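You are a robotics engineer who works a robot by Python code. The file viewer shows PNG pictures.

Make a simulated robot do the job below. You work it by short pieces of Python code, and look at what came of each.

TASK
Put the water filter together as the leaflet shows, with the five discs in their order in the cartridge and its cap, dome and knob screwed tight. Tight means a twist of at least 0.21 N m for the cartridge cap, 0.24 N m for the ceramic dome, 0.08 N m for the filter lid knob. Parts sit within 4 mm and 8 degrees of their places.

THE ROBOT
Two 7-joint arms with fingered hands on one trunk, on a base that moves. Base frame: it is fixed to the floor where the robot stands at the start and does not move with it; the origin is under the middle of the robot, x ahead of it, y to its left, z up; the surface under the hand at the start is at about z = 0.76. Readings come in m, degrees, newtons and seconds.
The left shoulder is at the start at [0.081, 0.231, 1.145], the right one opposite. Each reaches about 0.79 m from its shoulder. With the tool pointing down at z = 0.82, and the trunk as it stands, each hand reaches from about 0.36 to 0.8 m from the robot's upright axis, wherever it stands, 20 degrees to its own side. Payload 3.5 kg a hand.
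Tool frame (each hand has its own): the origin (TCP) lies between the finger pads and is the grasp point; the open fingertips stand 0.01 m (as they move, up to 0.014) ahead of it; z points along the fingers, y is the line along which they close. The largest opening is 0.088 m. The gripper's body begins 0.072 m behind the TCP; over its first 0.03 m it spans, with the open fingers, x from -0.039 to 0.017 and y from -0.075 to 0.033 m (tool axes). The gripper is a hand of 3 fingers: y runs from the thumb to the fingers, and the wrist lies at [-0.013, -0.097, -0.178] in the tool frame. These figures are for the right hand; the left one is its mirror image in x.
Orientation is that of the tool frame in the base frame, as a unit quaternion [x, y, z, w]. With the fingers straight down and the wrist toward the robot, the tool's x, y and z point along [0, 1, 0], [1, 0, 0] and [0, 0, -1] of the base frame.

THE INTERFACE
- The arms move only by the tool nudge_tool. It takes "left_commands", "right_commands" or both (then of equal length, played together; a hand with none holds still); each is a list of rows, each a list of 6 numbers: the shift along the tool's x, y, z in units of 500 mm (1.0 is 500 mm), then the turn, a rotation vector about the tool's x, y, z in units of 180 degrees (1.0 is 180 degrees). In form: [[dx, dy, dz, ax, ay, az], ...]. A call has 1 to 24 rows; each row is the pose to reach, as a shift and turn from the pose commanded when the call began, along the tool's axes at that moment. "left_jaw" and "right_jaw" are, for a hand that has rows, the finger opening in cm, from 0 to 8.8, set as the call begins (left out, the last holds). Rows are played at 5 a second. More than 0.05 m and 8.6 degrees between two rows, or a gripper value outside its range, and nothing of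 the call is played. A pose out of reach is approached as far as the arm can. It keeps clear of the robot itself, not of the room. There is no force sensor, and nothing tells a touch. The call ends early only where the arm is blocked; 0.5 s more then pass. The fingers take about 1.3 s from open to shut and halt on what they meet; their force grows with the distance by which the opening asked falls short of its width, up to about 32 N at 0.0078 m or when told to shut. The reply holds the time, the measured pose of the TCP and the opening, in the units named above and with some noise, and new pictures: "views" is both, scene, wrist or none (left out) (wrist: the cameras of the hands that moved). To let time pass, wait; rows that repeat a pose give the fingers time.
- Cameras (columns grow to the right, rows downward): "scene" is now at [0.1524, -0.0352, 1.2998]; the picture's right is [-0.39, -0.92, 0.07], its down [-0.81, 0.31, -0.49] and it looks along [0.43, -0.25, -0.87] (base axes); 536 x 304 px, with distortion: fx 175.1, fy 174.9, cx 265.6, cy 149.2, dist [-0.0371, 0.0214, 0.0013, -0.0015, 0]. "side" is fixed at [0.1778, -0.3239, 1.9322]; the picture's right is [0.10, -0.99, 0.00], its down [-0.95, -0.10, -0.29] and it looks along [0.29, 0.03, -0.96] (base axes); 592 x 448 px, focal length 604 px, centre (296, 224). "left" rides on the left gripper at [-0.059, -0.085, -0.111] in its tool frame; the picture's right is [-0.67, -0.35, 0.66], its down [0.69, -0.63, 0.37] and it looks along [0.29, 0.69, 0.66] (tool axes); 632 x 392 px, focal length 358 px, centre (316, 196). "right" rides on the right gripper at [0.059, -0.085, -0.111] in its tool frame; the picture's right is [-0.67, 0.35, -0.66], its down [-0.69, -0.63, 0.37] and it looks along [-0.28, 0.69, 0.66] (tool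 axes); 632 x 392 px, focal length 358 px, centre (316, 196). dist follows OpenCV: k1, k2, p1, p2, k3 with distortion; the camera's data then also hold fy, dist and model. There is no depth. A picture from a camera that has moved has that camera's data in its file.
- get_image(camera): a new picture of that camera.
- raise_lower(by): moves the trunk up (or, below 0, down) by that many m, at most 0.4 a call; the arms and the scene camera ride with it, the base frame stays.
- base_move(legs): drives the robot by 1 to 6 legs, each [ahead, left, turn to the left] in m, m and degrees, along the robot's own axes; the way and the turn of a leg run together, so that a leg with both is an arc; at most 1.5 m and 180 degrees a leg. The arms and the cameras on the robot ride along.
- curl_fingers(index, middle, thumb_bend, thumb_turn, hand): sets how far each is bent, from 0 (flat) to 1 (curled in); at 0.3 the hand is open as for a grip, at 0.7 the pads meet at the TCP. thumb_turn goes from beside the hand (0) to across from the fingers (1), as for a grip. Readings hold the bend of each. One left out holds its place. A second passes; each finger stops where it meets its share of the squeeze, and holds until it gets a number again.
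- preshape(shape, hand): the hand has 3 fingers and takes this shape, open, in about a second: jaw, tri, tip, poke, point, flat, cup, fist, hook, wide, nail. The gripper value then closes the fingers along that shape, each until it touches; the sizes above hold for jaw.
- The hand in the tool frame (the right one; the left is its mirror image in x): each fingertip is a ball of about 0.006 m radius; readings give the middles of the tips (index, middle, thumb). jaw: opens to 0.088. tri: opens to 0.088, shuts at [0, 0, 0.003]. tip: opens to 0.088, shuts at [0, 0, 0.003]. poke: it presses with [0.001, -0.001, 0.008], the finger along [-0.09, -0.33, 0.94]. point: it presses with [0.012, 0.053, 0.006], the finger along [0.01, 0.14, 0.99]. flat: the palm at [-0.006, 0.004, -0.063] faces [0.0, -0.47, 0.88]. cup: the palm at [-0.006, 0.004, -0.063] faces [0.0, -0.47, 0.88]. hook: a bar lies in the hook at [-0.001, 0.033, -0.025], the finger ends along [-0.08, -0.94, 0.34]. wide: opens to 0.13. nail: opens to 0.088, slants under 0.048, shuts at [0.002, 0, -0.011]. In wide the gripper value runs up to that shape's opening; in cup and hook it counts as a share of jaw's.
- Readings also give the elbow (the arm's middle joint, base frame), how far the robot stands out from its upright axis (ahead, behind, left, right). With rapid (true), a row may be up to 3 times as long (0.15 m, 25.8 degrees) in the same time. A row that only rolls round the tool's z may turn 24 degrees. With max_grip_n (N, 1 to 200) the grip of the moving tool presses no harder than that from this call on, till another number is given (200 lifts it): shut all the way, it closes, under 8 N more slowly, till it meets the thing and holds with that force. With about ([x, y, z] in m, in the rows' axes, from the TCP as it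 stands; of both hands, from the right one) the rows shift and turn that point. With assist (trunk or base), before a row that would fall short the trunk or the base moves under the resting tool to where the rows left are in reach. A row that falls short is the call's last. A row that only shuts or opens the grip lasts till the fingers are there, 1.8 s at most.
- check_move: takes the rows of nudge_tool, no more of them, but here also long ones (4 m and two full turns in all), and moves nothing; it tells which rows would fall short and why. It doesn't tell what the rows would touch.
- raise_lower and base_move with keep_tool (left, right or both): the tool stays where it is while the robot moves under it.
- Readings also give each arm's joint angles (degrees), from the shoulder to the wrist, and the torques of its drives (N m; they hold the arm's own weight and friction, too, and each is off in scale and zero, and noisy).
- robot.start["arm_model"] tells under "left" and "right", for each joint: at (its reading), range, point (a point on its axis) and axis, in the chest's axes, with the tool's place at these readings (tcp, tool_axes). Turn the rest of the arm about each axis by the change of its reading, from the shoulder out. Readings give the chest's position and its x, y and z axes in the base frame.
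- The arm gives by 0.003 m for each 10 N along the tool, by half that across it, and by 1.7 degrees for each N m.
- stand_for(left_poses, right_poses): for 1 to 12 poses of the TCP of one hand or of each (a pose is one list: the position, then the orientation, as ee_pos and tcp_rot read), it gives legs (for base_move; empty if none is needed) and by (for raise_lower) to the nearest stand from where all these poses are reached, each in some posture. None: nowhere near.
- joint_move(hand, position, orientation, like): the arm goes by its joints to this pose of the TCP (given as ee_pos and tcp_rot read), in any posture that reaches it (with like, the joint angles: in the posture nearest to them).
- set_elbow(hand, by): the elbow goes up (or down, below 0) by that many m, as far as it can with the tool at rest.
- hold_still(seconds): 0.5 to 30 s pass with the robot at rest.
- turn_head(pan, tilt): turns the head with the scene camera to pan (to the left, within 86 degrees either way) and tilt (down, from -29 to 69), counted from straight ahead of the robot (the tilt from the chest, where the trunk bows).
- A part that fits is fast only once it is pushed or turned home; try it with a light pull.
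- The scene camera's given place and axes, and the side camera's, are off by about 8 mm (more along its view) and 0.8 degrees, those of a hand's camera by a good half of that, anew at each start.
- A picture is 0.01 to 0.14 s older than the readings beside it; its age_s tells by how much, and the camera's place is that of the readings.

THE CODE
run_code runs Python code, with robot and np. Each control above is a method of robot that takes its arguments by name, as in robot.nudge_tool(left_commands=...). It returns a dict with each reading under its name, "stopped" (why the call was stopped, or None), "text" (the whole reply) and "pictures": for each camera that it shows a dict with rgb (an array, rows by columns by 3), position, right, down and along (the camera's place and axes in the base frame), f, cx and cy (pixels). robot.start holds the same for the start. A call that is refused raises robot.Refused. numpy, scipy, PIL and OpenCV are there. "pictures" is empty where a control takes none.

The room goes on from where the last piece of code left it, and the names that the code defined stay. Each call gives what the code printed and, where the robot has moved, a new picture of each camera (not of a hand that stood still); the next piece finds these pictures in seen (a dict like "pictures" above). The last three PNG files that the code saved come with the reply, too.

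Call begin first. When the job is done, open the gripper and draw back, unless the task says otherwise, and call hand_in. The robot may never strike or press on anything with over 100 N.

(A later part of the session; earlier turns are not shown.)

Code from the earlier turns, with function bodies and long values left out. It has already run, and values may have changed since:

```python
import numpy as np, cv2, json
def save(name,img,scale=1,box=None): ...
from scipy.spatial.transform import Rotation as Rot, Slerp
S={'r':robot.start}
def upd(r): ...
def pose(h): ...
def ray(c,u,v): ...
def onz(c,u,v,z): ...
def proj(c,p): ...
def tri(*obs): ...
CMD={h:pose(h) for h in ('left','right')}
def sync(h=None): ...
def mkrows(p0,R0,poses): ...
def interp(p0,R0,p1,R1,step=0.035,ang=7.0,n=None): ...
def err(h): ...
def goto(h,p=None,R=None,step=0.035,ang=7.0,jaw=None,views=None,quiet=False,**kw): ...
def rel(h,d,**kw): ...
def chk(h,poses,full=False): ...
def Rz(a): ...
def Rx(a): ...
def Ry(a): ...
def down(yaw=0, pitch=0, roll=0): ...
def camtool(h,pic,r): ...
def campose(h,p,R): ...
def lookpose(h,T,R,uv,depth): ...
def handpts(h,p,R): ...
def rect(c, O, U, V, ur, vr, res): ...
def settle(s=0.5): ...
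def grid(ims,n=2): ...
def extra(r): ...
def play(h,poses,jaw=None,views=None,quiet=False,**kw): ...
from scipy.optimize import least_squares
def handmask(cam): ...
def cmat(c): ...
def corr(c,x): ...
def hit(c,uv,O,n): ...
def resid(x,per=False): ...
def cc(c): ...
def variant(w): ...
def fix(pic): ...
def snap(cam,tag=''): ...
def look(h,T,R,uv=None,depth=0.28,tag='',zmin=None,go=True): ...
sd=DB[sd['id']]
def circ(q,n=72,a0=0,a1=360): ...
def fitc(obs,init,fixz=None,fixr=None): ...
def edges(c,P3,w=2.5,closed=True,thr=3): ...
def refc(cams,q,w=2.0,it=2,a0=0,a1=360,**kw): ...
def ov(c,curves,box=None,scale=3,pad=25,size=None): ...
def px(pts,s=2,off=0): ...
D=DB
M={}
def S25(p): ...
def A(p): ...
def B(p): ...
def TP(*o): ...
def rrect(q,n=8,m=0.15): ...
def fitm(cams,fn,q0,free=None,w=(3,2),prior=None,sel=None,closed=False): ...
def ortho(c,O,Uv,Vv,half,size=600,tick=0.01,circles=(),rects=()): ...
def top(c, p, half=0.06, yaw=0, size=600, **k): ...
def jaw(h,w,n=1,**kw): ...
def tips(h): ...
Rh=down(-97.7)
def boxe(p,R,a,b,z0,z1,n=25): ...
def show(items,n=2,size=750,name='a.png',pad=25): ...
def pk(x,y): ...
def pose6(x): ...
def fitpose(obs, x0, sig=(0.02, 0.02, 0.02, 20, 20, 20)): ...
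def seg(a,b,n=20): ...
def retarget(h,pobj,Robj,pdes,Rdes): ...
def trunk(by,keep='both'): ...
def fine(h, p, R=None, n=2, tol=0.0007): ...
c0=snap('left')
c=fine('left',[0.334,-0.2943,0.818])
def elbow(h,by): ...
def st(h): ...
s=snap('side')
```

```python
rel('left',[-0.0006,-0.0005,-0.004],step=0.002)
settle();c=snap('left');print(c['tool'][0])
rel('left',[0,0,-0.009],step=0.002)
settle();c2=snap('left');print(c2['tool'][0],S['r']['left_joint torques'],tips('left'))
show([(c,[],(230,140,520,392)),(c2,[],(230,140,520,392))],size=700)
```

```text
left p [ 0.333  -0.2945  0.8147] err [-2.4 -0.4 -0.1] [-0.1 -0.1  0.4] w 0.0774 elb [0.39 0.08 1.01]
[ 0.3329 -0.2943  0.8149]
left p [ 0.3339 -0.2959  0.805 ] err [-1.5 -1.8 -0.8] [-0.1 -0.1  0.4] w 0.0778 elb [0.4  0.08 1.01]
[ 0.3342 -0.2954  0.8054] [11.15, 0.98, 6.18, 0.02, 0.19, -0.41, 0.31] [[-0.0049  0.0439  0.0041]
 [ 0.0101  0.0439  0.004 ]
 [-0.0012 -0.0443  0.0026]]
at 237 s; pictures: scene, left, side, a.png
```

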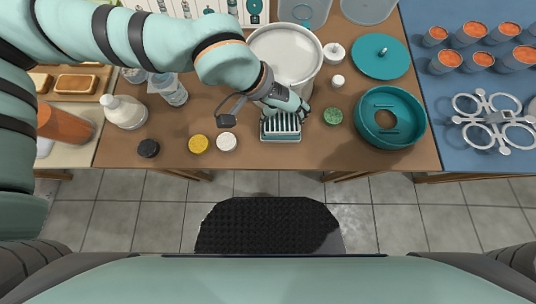

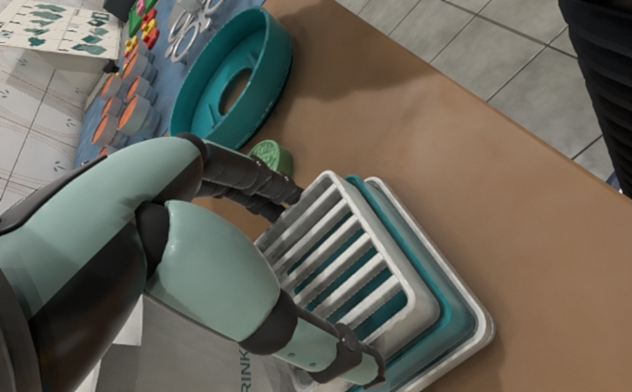

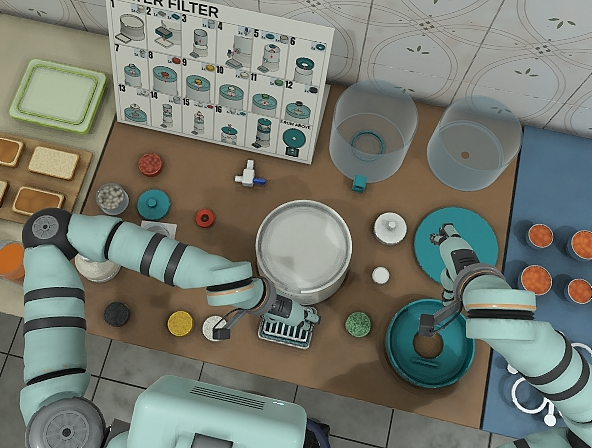

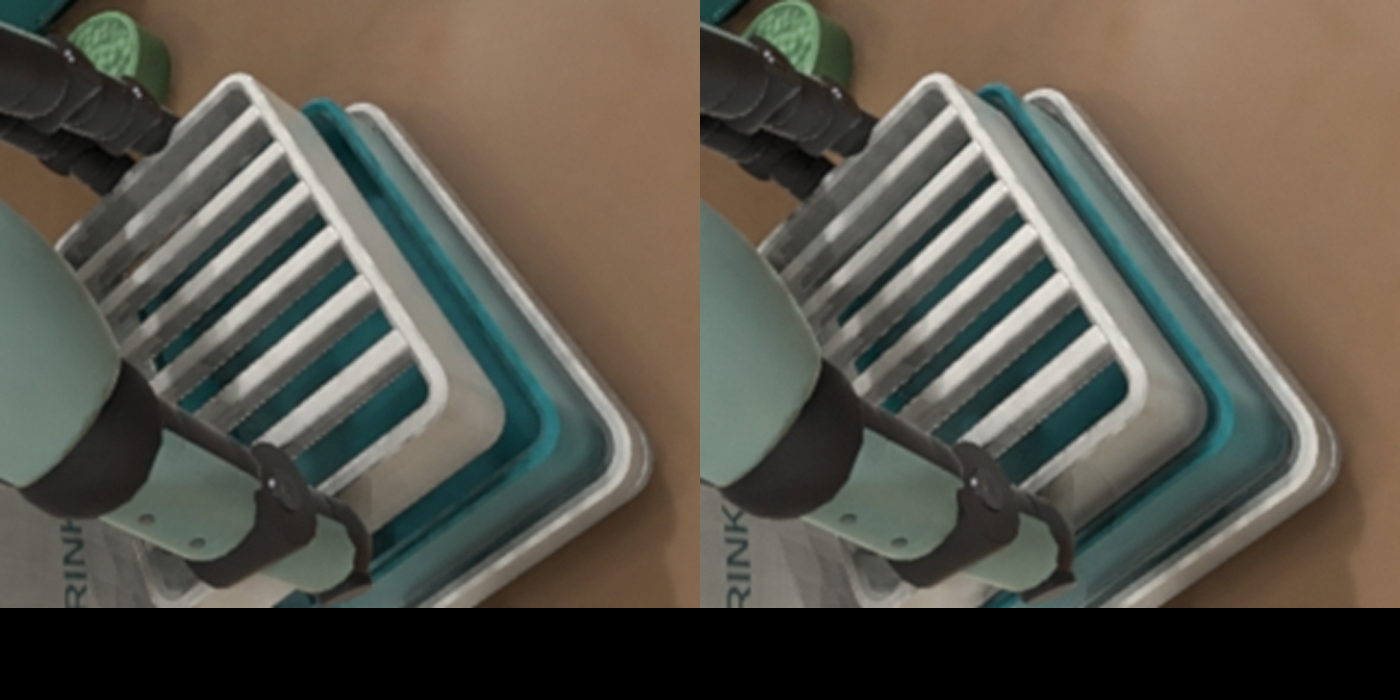

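```python
rel('left',[-0.0005,0.0005,-0.007],step=0.002)
settle();print(S['r']['left_joint torques'],tips('left'))
jaw('left',9.2,n=3)
rel('left',[-0.003,0,0.035],step=0.01)
goto('left',[0.325,-0.27,0.90],step=0.02)
settle();c=snap('left');s=snap('side')
save('a.png',grid([top(k,[0.3338,-0.2938,0.788],0.065,-7.7,rects=[(0.045,0.035)]) for k in (c,s)]))
```

```text
left p [ 0.332  -0.2945  0.7975] err [-2.9 -0.9 -1.3] [-0.1 -0.1  0.4] w 0.0776 elb [0.39 0.09 0.98]
[10.96, 0.42, 5.97, 0.09, 0.15, -0.39, 0.28] [[-0.0049  0.0439  0.0041]
 [ 0.0088  0.0438  0.0044]
 [ 0.0002 -0.0452  0.0014]]
left p [ 0.3295 -0.2935  0.8333] err [-2.4  0.1 -0.5] [-0.1 -0.1  0.4] w 0.0913 elb [0.4  0.08 1.01]
left p [ 0.3234 -0.2715  0.8999] err [-1.6 -1.5 -0.1] [-0.1 -0.1  0.4] w 0.0916 elb [0.39 0.1  1.04]
at 243 s; pictures: scene, left, side, a.png
```

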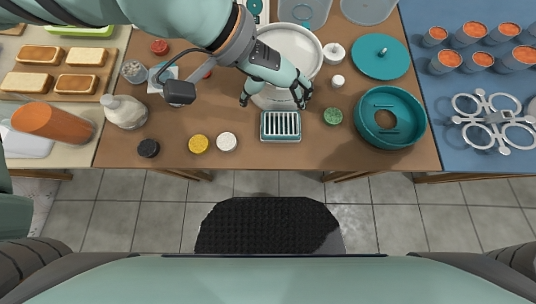

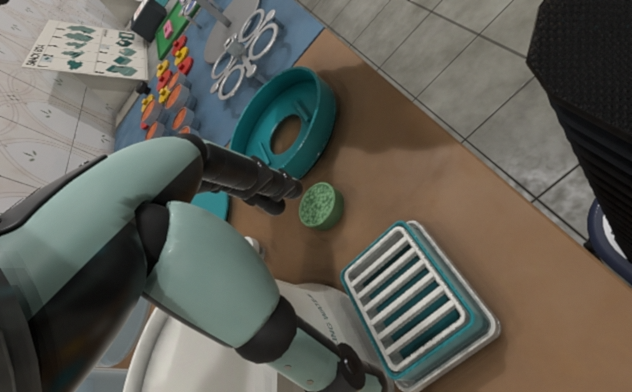

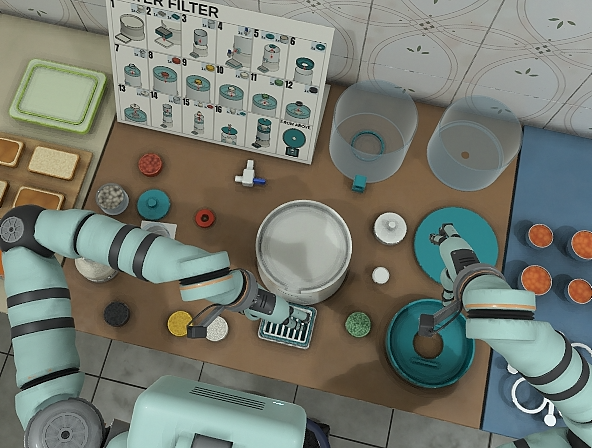

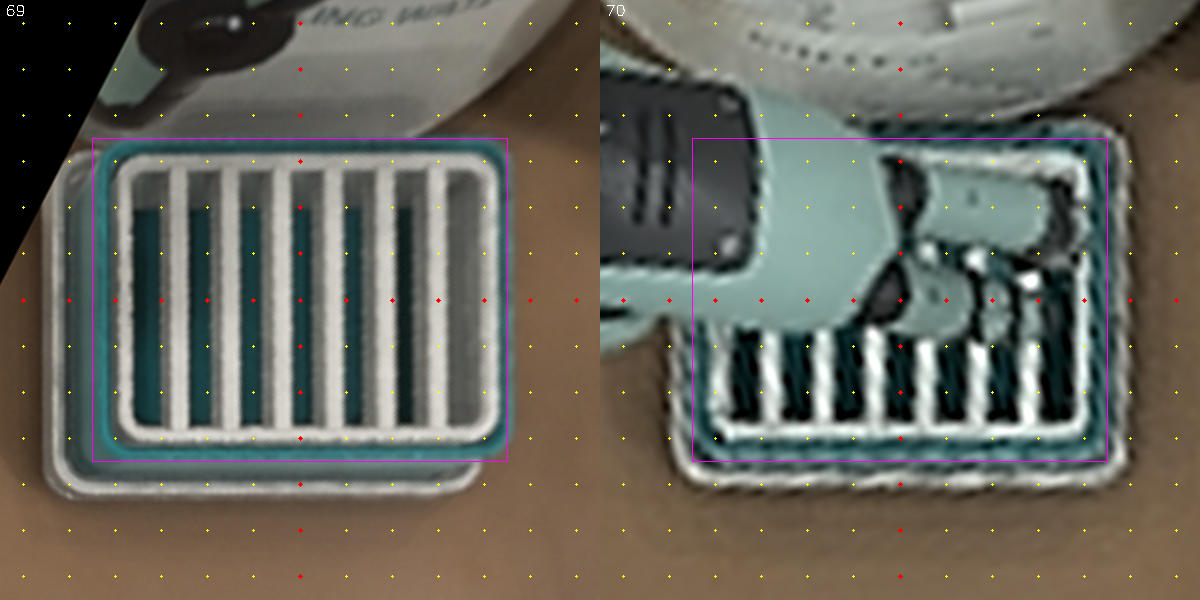

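```python
AM=robot.start['arm_model']
def chest(r=None):
    r=r or S['r'];Mx=np.array(r['chest axes']).T;u,s_,vt=np.linalg.svd(Mx);return np.array(r['chest position']),u@vt
def fk(h,q,ch=None):
    m=AM[h];cp,cR=ch or chest();Rm=np.eye(3);t=np.zeros(3);pts=[];axs=[]
    for i in range(7):
        pnt=np.array(m['point'][i]);ax=np.array(m['axis'][i]);ax=ax/np.linalg.norm(ax)
        pts.append(cp+cR@(Rm@pnt+t));axs.append(cR@Rm@ax)
        Ri=cv2.Rodrigues(ax*np.radians(q[i]-m['at'][i]))[0]
        t=Rm@(pnt-Ri@pnt)+t;Rm=Rm@Ri
    T0=np.array(m['tool_axes']).T
    return cp+cR@(Rm@np.array(m['tcp'])+t),Rot.from_matrix(cR@Rm@T0),np.array(pts),np.array(axs)
def Q(h): return np.array(S['r'][h+'_joint angles'])
def ik(h,p,R,q0,ch=None,ez=None,wq=0.02,margin=4):
    lo,hi=np.array(AM[h]['range']).T;q0=np.clip(q0,lo+margin+.01,hi-margin-.01)
    def f(q):
        pp,RR,pts,_=fk(h,q,ch)
        return np.r_[(pp-p)*1000,np.degrees((RR*R.inv()).as_rotvec())*4,(q-q0)*wq,[] if ez is None else [(pts[3][2]-ez)*20]]
    s=least_squares(f,q0,bounds=(lo+margin,hi-margin),max_nfev=60)
    pp,RR,pts,_=fk(h,s.x,ch)
    return s.x,np.linalg.norm(s.fun[:6]),pts[3]
def iks(h,p,R,ch=None,ez=1.15,n=10,seed=0):
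    rng=np.random.default_rng(seed);lo,hi=np.array(AM[h]['range']).T;out=[]
    for i in range(n):
        q,e,el=ik(h,np.array(p),R,Q(h) if i==0 else lo+(hi-lo)*rng.uniform(0.2,0.8,7),ch,ez,wq=0.005)
        if e<2 and not any(np.abs(q-o[0]).max()<15 for o in out): out.append((q,el))
    for q,el in out: print('  ',q.round(0),'elbow',el.round(2))
    return out
for h in CMD:
    p,R,pts,_=fk(h,Q(h));print(h,p-pose(h)[0],(R*pose(h)[1].inv()).magnitude(),pts[3],S['r'][h+'_elbow'],Q(h))
goto('left',[0.36,-0.2,1.0],down(-80));trunk(0.09)
print(Q('left'))
o=iks('left',[0.45,-0.05,1.08],down(-30))
```

```text
left [-0.003   0.0035  0.0034] 0.0029873872275151692 [0.3905 0.108  1.0414] [0.3876, 0.1036, 1.0386] [ 100.3   55.3  -59.9  130.3 -104.8   70.8  168.9]
right [-0.0029  0.003   0.0038] 0.0026511994257480543 [ 0.1718 -0.7381  1.0636] [0.1665, -0.7412, 1.0622] [  84.3   83.9  -17.6  120.6  132.8 -119.4   82.2]
left p [ 0.3572 -0.1991  1.001 ] err [-2.8  0.9  1. ] [-0.2 -0.   0.3] w 0.0916 elb [0.34 0.18 1.1 ]
[] None [-0.0224, -0.2241, 1.1167] [-0.195, 0.259] [0.548, 0.248, 0.502, 0.566]
[  88.4   68.2  -61.1  128.4 -103.9   66.4  170.9]
   [  61.   63.  -10.  121. -149.  125.  168.] elbow [0.28 0.21 1.07]
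   [ 73.  82. -32. 121. 114. -95.  64.] elbow [0.24 0.25 1.15]
   [  85.   88.  -49.  122. -115.   84. -168.] elbow [0.23 0.25 1.19]
   [ 145.  -19.  121.  122.  -42. -109.  -58.] elbow [ 0.22 -0.23  1.26]
   [ -62.  128.   91.  113. -103.   69. -167.] elbow [0.19 0.23 1.24]
at 247 s; pictures: scene, left, side
```

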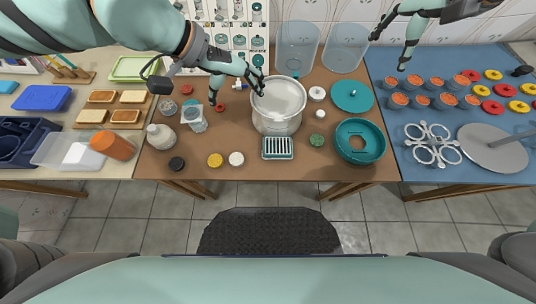

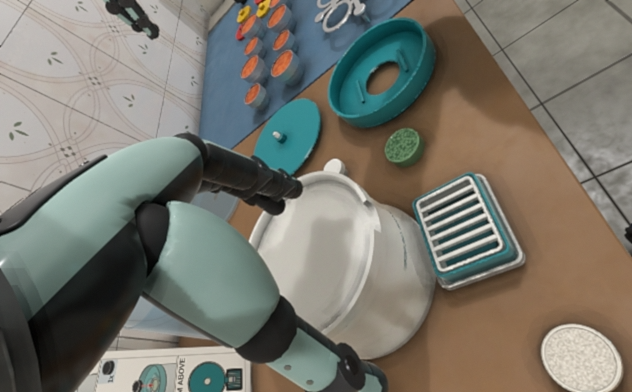

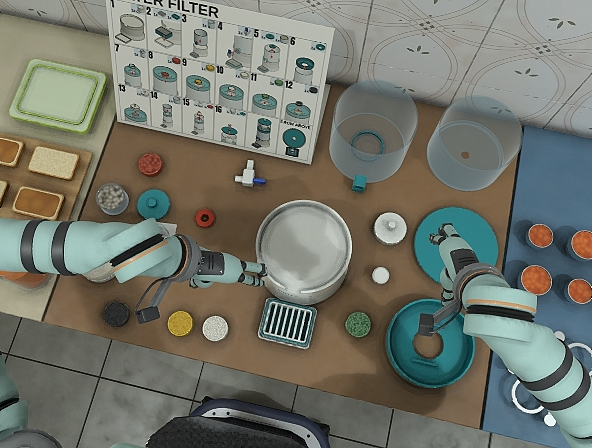

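```python
def jmove(h,p,R,like):
    r=upd(robot.joint_move(hand=h,position=[float(x) for x in p],orientation=[float(x) for x in R.as_quat()],like=[float(x) for x in like]))
    print(extra(r),r['stopped']);settle();sync(h);st(h);print(Q(h))
goto('left',[0.42,-0.08,1.15],down(-60),jaw=8.8)
upd(robot.preshape(shape='tri',hand='left'));upd(robot.preshape(shape='tri',hand='right'))
jmove('left',[0.45,-0.02,1.15],down(-30),[73,82,-32,121,114,-95,64])
t1=look('right',(0.66,-0.417,0.80),down(-15,5),uv=(170,220),depth=0.27,zmin=0.93)
t2=look('right',(0.70,-0.42,0.83),down(25,-10),uv=(170,190),depth=0.33,zmin=0.97)
cur=[circ(M['lt_top']),circ(M['lt_bot']),circ(M['lt_ring'])]
show([(t1,cur),(t2,cur)],size=750)
```

```text
left p [ 0.4181 -0.0775  1.151 ] err [-1.9  2.5  1. ] [ 0.2  0.3 -0.1] w 0.0879 elb [0.23 0.23 1.22]
[] None
left p [ 0.4505 -0.0194  1.1495] err [0. 0. 0.] [0. 0. 0.] w 0.0862 elb [0.23 0.25 1.19]
[  81.6   86.3  -31.1  113.4  127.9 -102.8   60.6]
right p [ 0.585  -0.4423  0.9394] err [-1.7 -0.2 -0.8] [-0.4  0.2 -0.1] w 0.0861 elb [ 0.26 -0.6   1.03]
id 71
NOTE ['right hand out of reach, approached as far as the arm can: row 7 (row 7: the arm is stretched; short by 0.02 m and 6.0 degrees)']
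STOPPED None
right p [ 0.6572 -0.4923  1.0196] err [0. 0. 0.] [0. 0. 0.] w 0.0861 elb [ 0.3  -0.5   1.17]
id 72
at 261 s; pictures: scene, right, left, side, a.png
```

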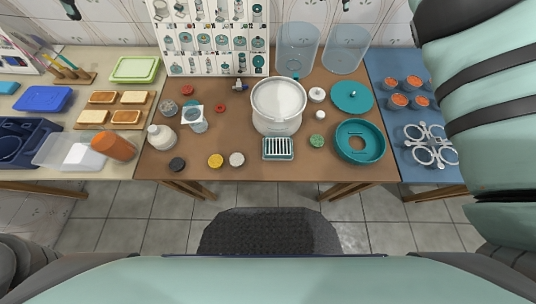

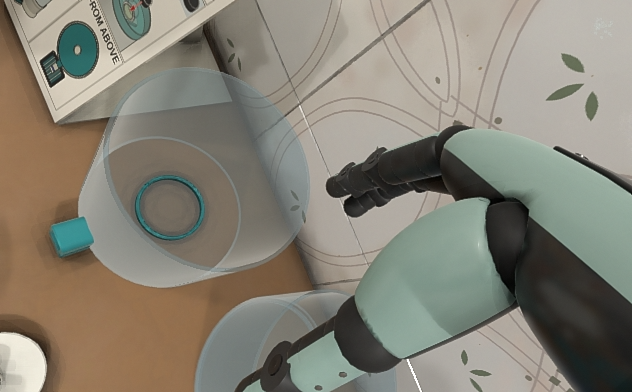

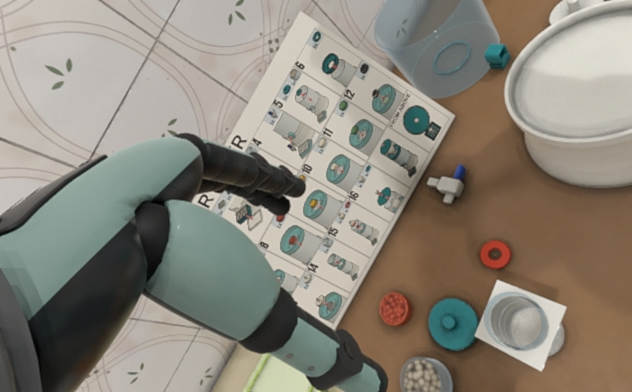

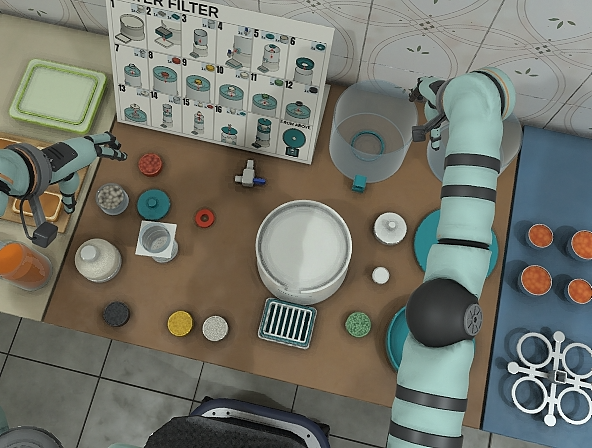

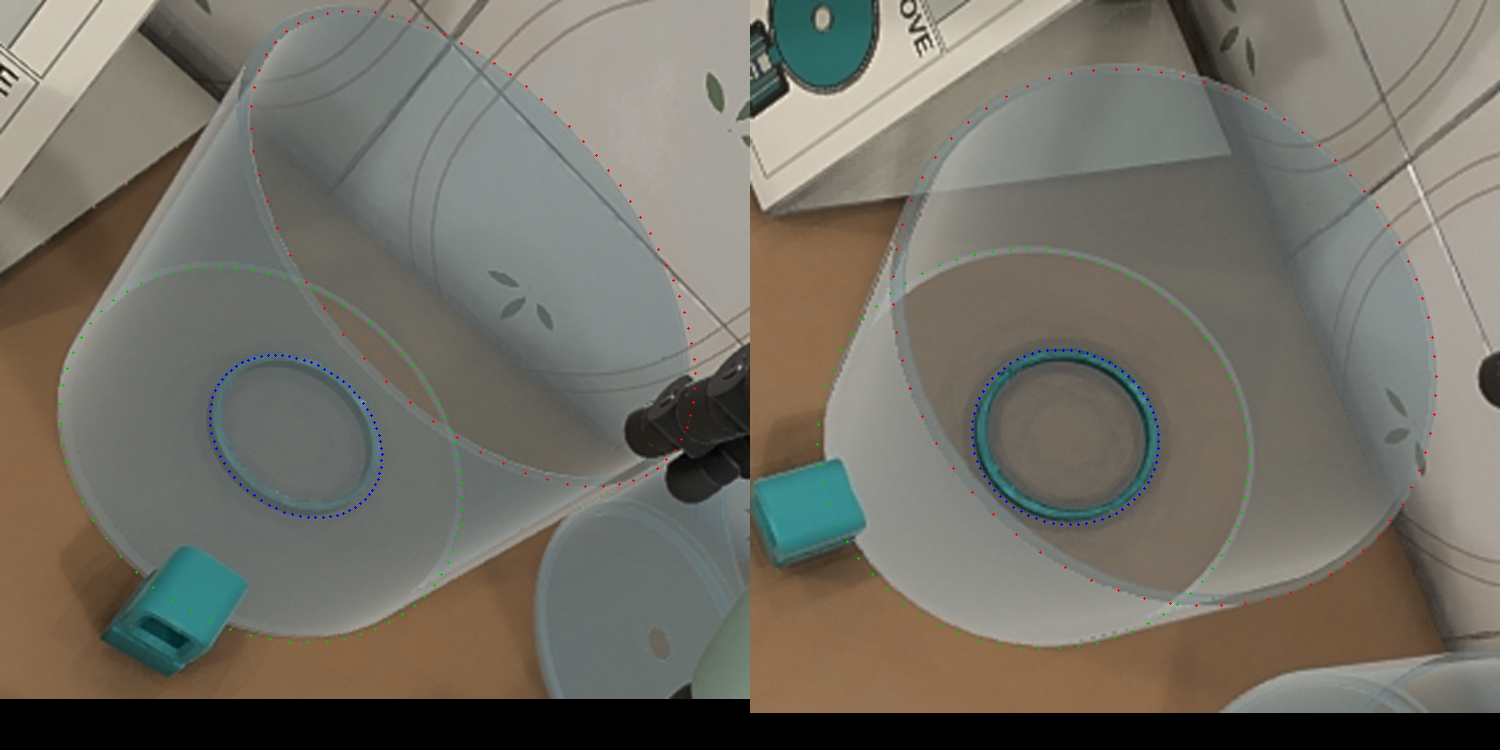

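```python
for a,b in [((186,544),(838,459)),((248,588),(868,531)),((148,592),(757,484)),((205,641),(786,561))]:
    print(tri(pk(*a),pk(*b)))
save('a.png',grid([top(c,[0.628,-0.411,0.795],0.03,-7,size=500) for c in (t1,t2,D[23])]+[ortho(c,np.array([0.6165,-0.41,0.778]),Rz(-7).apply([0,-1,0]),np.array([0,0,1.]),0.03,500) for c in (t1,D[23],D[27])],3))
save('b.png',grid([top(c,[0.464,-0.3115,0.868],0.1,-7.7,size=750,circles=[0.0876,0.0785]) for c in (D[27],D[36])]))
```

```text
(array([ 0.6404, -0.4006,  0.7956]), [0.0006, 0.0006])
(array([ 0.6385, -0.4239,  0.7904]), [0.0011, 0.0011])
(array([ 0.6195, -0.3979,  0.7996]), [0.002, 0.002])
(array([ 0.6175, -0.4203,  0.7885]), [0.0026, 0.0026])
at 261 s; pictures: a.png, b.png
```

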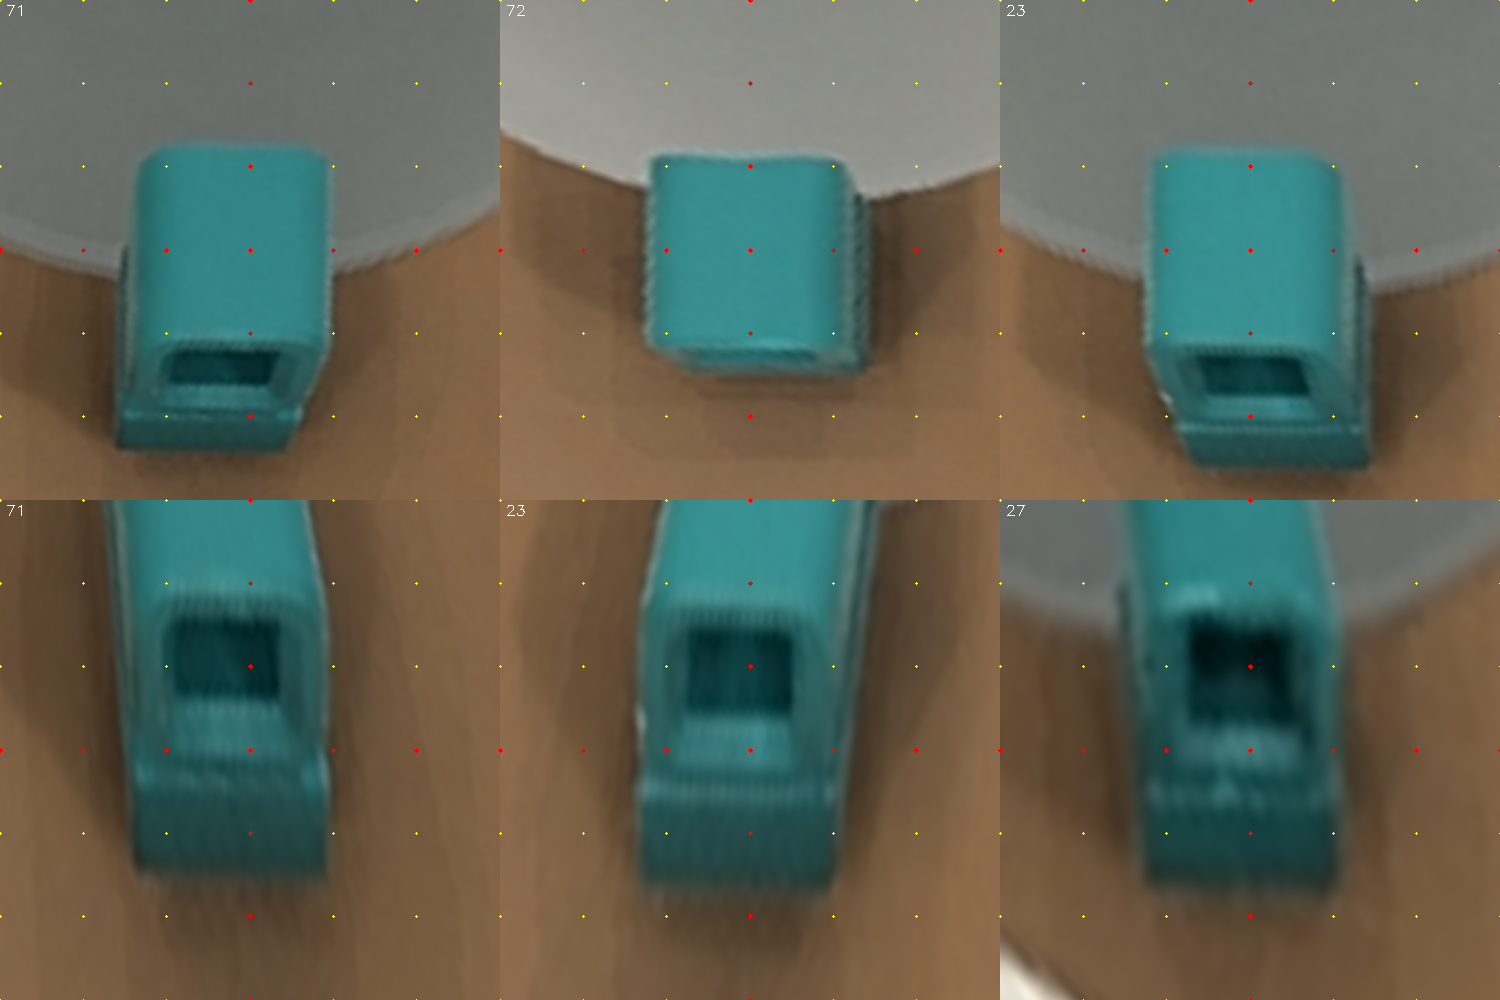

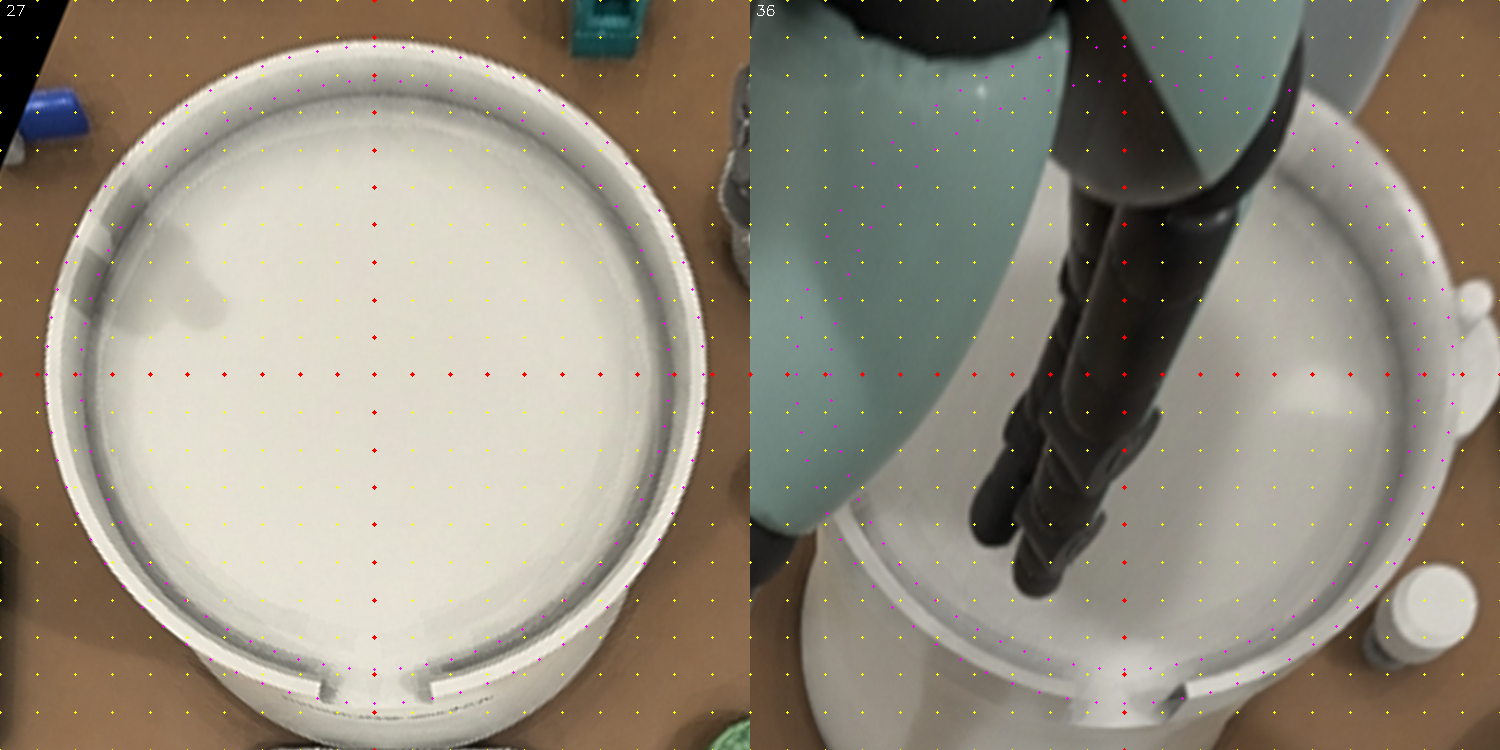

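```python
LT=np.array([0.7148,-0.4225]);BASE=np.array([0.4645,-0.3117]);YAW=-7.6
fw=Rz(YAW).apply([1,0,0]);lf=Rz(YAW).apply([0,1,0]);up=np.array([0,0,1.])
Rk=down(YAW,17);pk_=np.r_[LT,0.845]-fw*0.0784
goto('right',pk_+[0,0,0.13],Rk,jaw=4.0)
pl=np.r_[BASE,0.945]-fw*0.0784
chk('right',[(pk_,Rk),(pk_+[0,0,0.15],Rk),(pl+[0,0,0.05],Rk),(pl,Rk)])
goto('right',pk_+[0,0,0.075],step=0.02)
c=fine('right',pk_+[0,0,0.075]);print(tips('right'))
show([(c,[circ(M['lt_top']),circ(M['lt_bot'])],(0,0,632,392))],n=1,size=1100)
```

```text
right p [ 0.632  -0.4101  0.9754] err [-5.1  2.   0.4] [-0.1 -0.4 -0.4] w 0.0403 elb [ 0.27 -0.57  1.03]
every row is in reach
right fingertips at the last pose, as now bent (base frame): [[0.41, -0.297, 0.949], [0.408, -0.311, 0.95], [0.359, -0.297, 0.934]]
right p [ 0.6342 -0.4122  0.9194] err [-2.9 -0.1 -0.6] [-0.  -0.3 -0.2] w 0.0403 elb [ 0.26 -0.57  1.  ]
fine right [ 0.637  -0.4126  0.9202] [-0.  -0.4  0.2]
[[ 0.0074  0.0258  0.0042]
 [-0.0063  0.0263  0.0031]
 [ 0.0003 -0.0276  0.0031]]
at 267 s; pictures: scene, right, side, a.png
```

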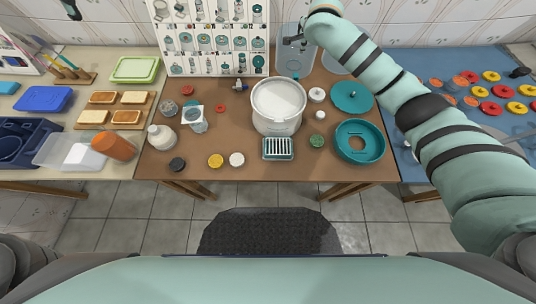

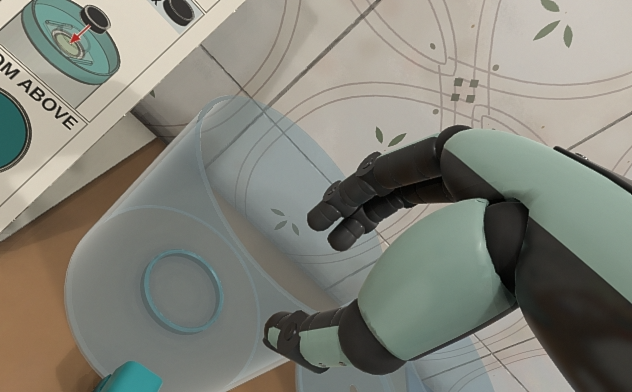

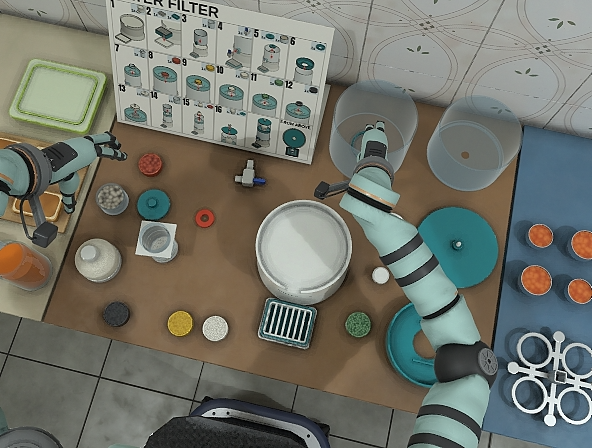

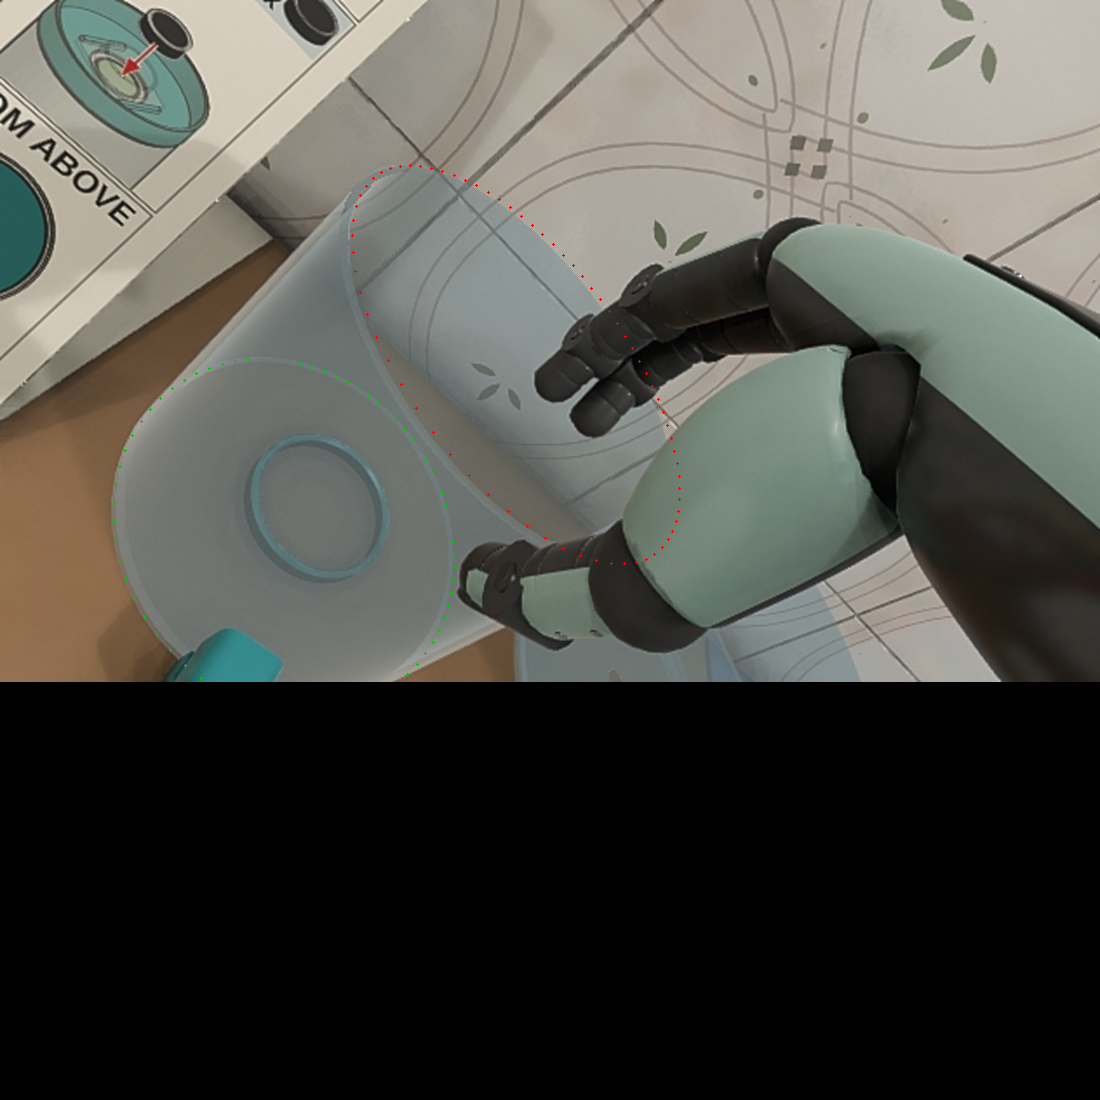

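```python
elbow('right',0.08)
rel('right',[0,0,-0.055],step=0.012)
rel('right',[0,0,-0.02],step=0.005)
settle();c0=snap('right');print(c0['tool'][0],S['r']['right_joint torques'])
jaw('right',1.5,max_grip_n=200);print(tips('right'))
jaw('right',0,n=2);settle();c1=snap('right');print(tips('right'),S['r']['right_joint torques']);st('right')
cur=[circ(np.r_[LT,0.901,0.078]),circ(np.r_[LT,0.762,0.078]),circ(M['lt_ring'])]
show([(c0,cur,(0,0,632,392)),(c1,cur,(0,0,632,392))],n=2,size=800)
```

```text
[] None [0.2746, -0.5963, 1.0852] [84.1, 41.7, -69.9, 79.7, 52.1, -71.0, 91.1]
right p [ 0.6388 -0.4141  0.8656] err [-3.3 -0.5  0.7] [-0.2 -0.3 -0.2] w 0.0403 elb [ 0.27 -0.59  1.06]
right p [ 0.639 -0.413  0.846] err [-3.1  0.6  1.1] [-0.1 -0.2 -0.4] w 0.0403 elb [ 0.27 -0.58  1.05]
[ 0.6388 -0.4137  0.846 ] [15.43, 4.65, 5.22, 0.33, -0.28, 0.08, 0.11]
[[ 0.0081  0.0129  0.0036]
 [-0.007   0.0122  0.0037]
 [ 0.     -0.0116  0.0011]]
[[ 0.007   0.0061  0.002 ]
 [-0.007   0.0056  0.0031]
 [-0.0003 -0.0039  0.0026]] [16.58, 4.13, 5.81, 0.8, -0.42, 0.14, 0.13]
right p [ 0.6382 -0.415   0.8449] err [-3.9 -1.4 -0. ] [-0.1  0.  -0.2] w 0.0 elb [ 0.27 -0.59  1.05]
at 275 s; pictures: scene, right, side, a.png
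```

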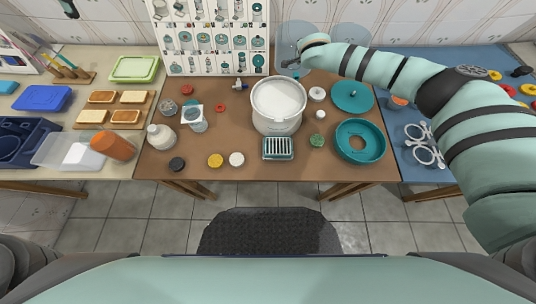

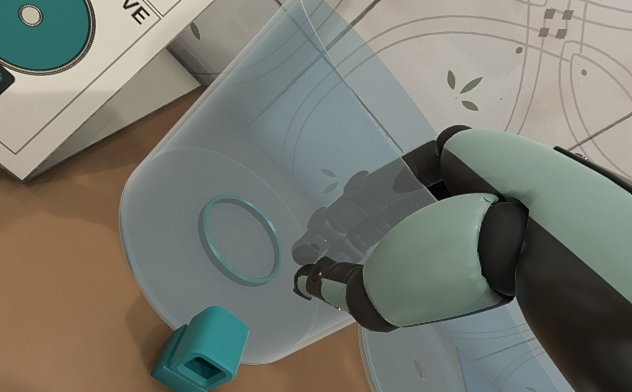

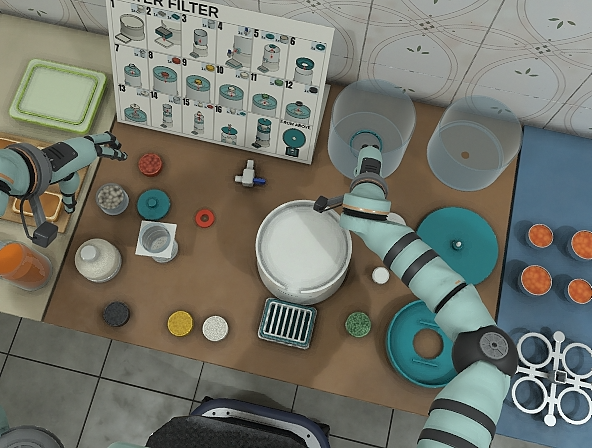

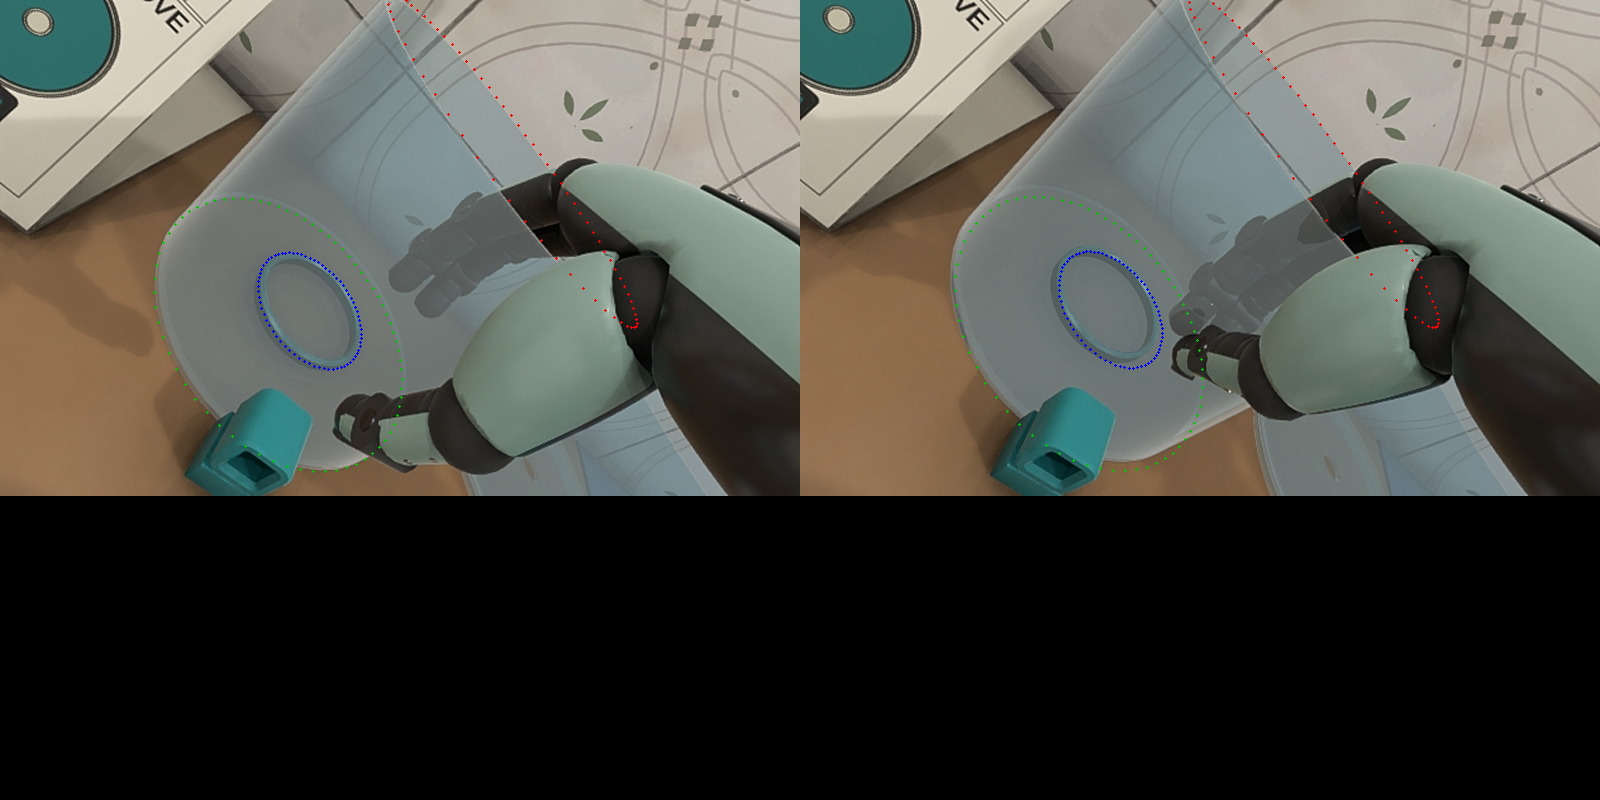

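```python
tq0=np.array(S['r']['right_joint torques'])
rel('right',[0,0,0.015],step=0.003)
settle(1.0);cr=snap('right');print(tips('right'),np.array(S['r']['right_joint torques'])-tq0)
cl=look('left',(0.70,-0.42,0.85),down(-50,15),uv=(470,160),depth=0.40,zmin=0.98)
s=snap('side');cr=snap('right')
def tankc(x,H=0.142,r=0.078,n=72):
    p,R=pose6(x)
    return [p+R.apply(circ([0,0,H,r],n)),p+R.apply(circ([0,0,0.001,r],n)),p+R.apply(circ([0,0,0.010,0.0335],n))]
x=np.r_[LT,0.759+0.015,0,0,YAW]
show([(cr,tankc(x),(90,0,500,392)),(cl,tankc(x)),(s,tankc(x))],n=2,size=750)
```

```text
right p [ 0.639  -0.4138  0.8605] err [-3.1 -0.2  0.6] [-0.1  0.  -0.2] w 0.0 elb [ 0.27 -0.59  1.06]
[[ 0.0062  0.0062  0.0018]
 [-0.0079  0.0035  0.0029]
 [ 0.0013 -0.0039  0.0019]] [ 0.56  0.93  0.74 -0.25 -0.35 -0.04 -0.01]
left p [ 0.6261 -0.1959  1.0539] err [-0.2  0.3  2.1] [ 0.3 -0.   0.3] w 0.0862 elb [0.35 0.09 1.08]
id 79
at 280 s; pictures: scene, right, left, side, a.png
```

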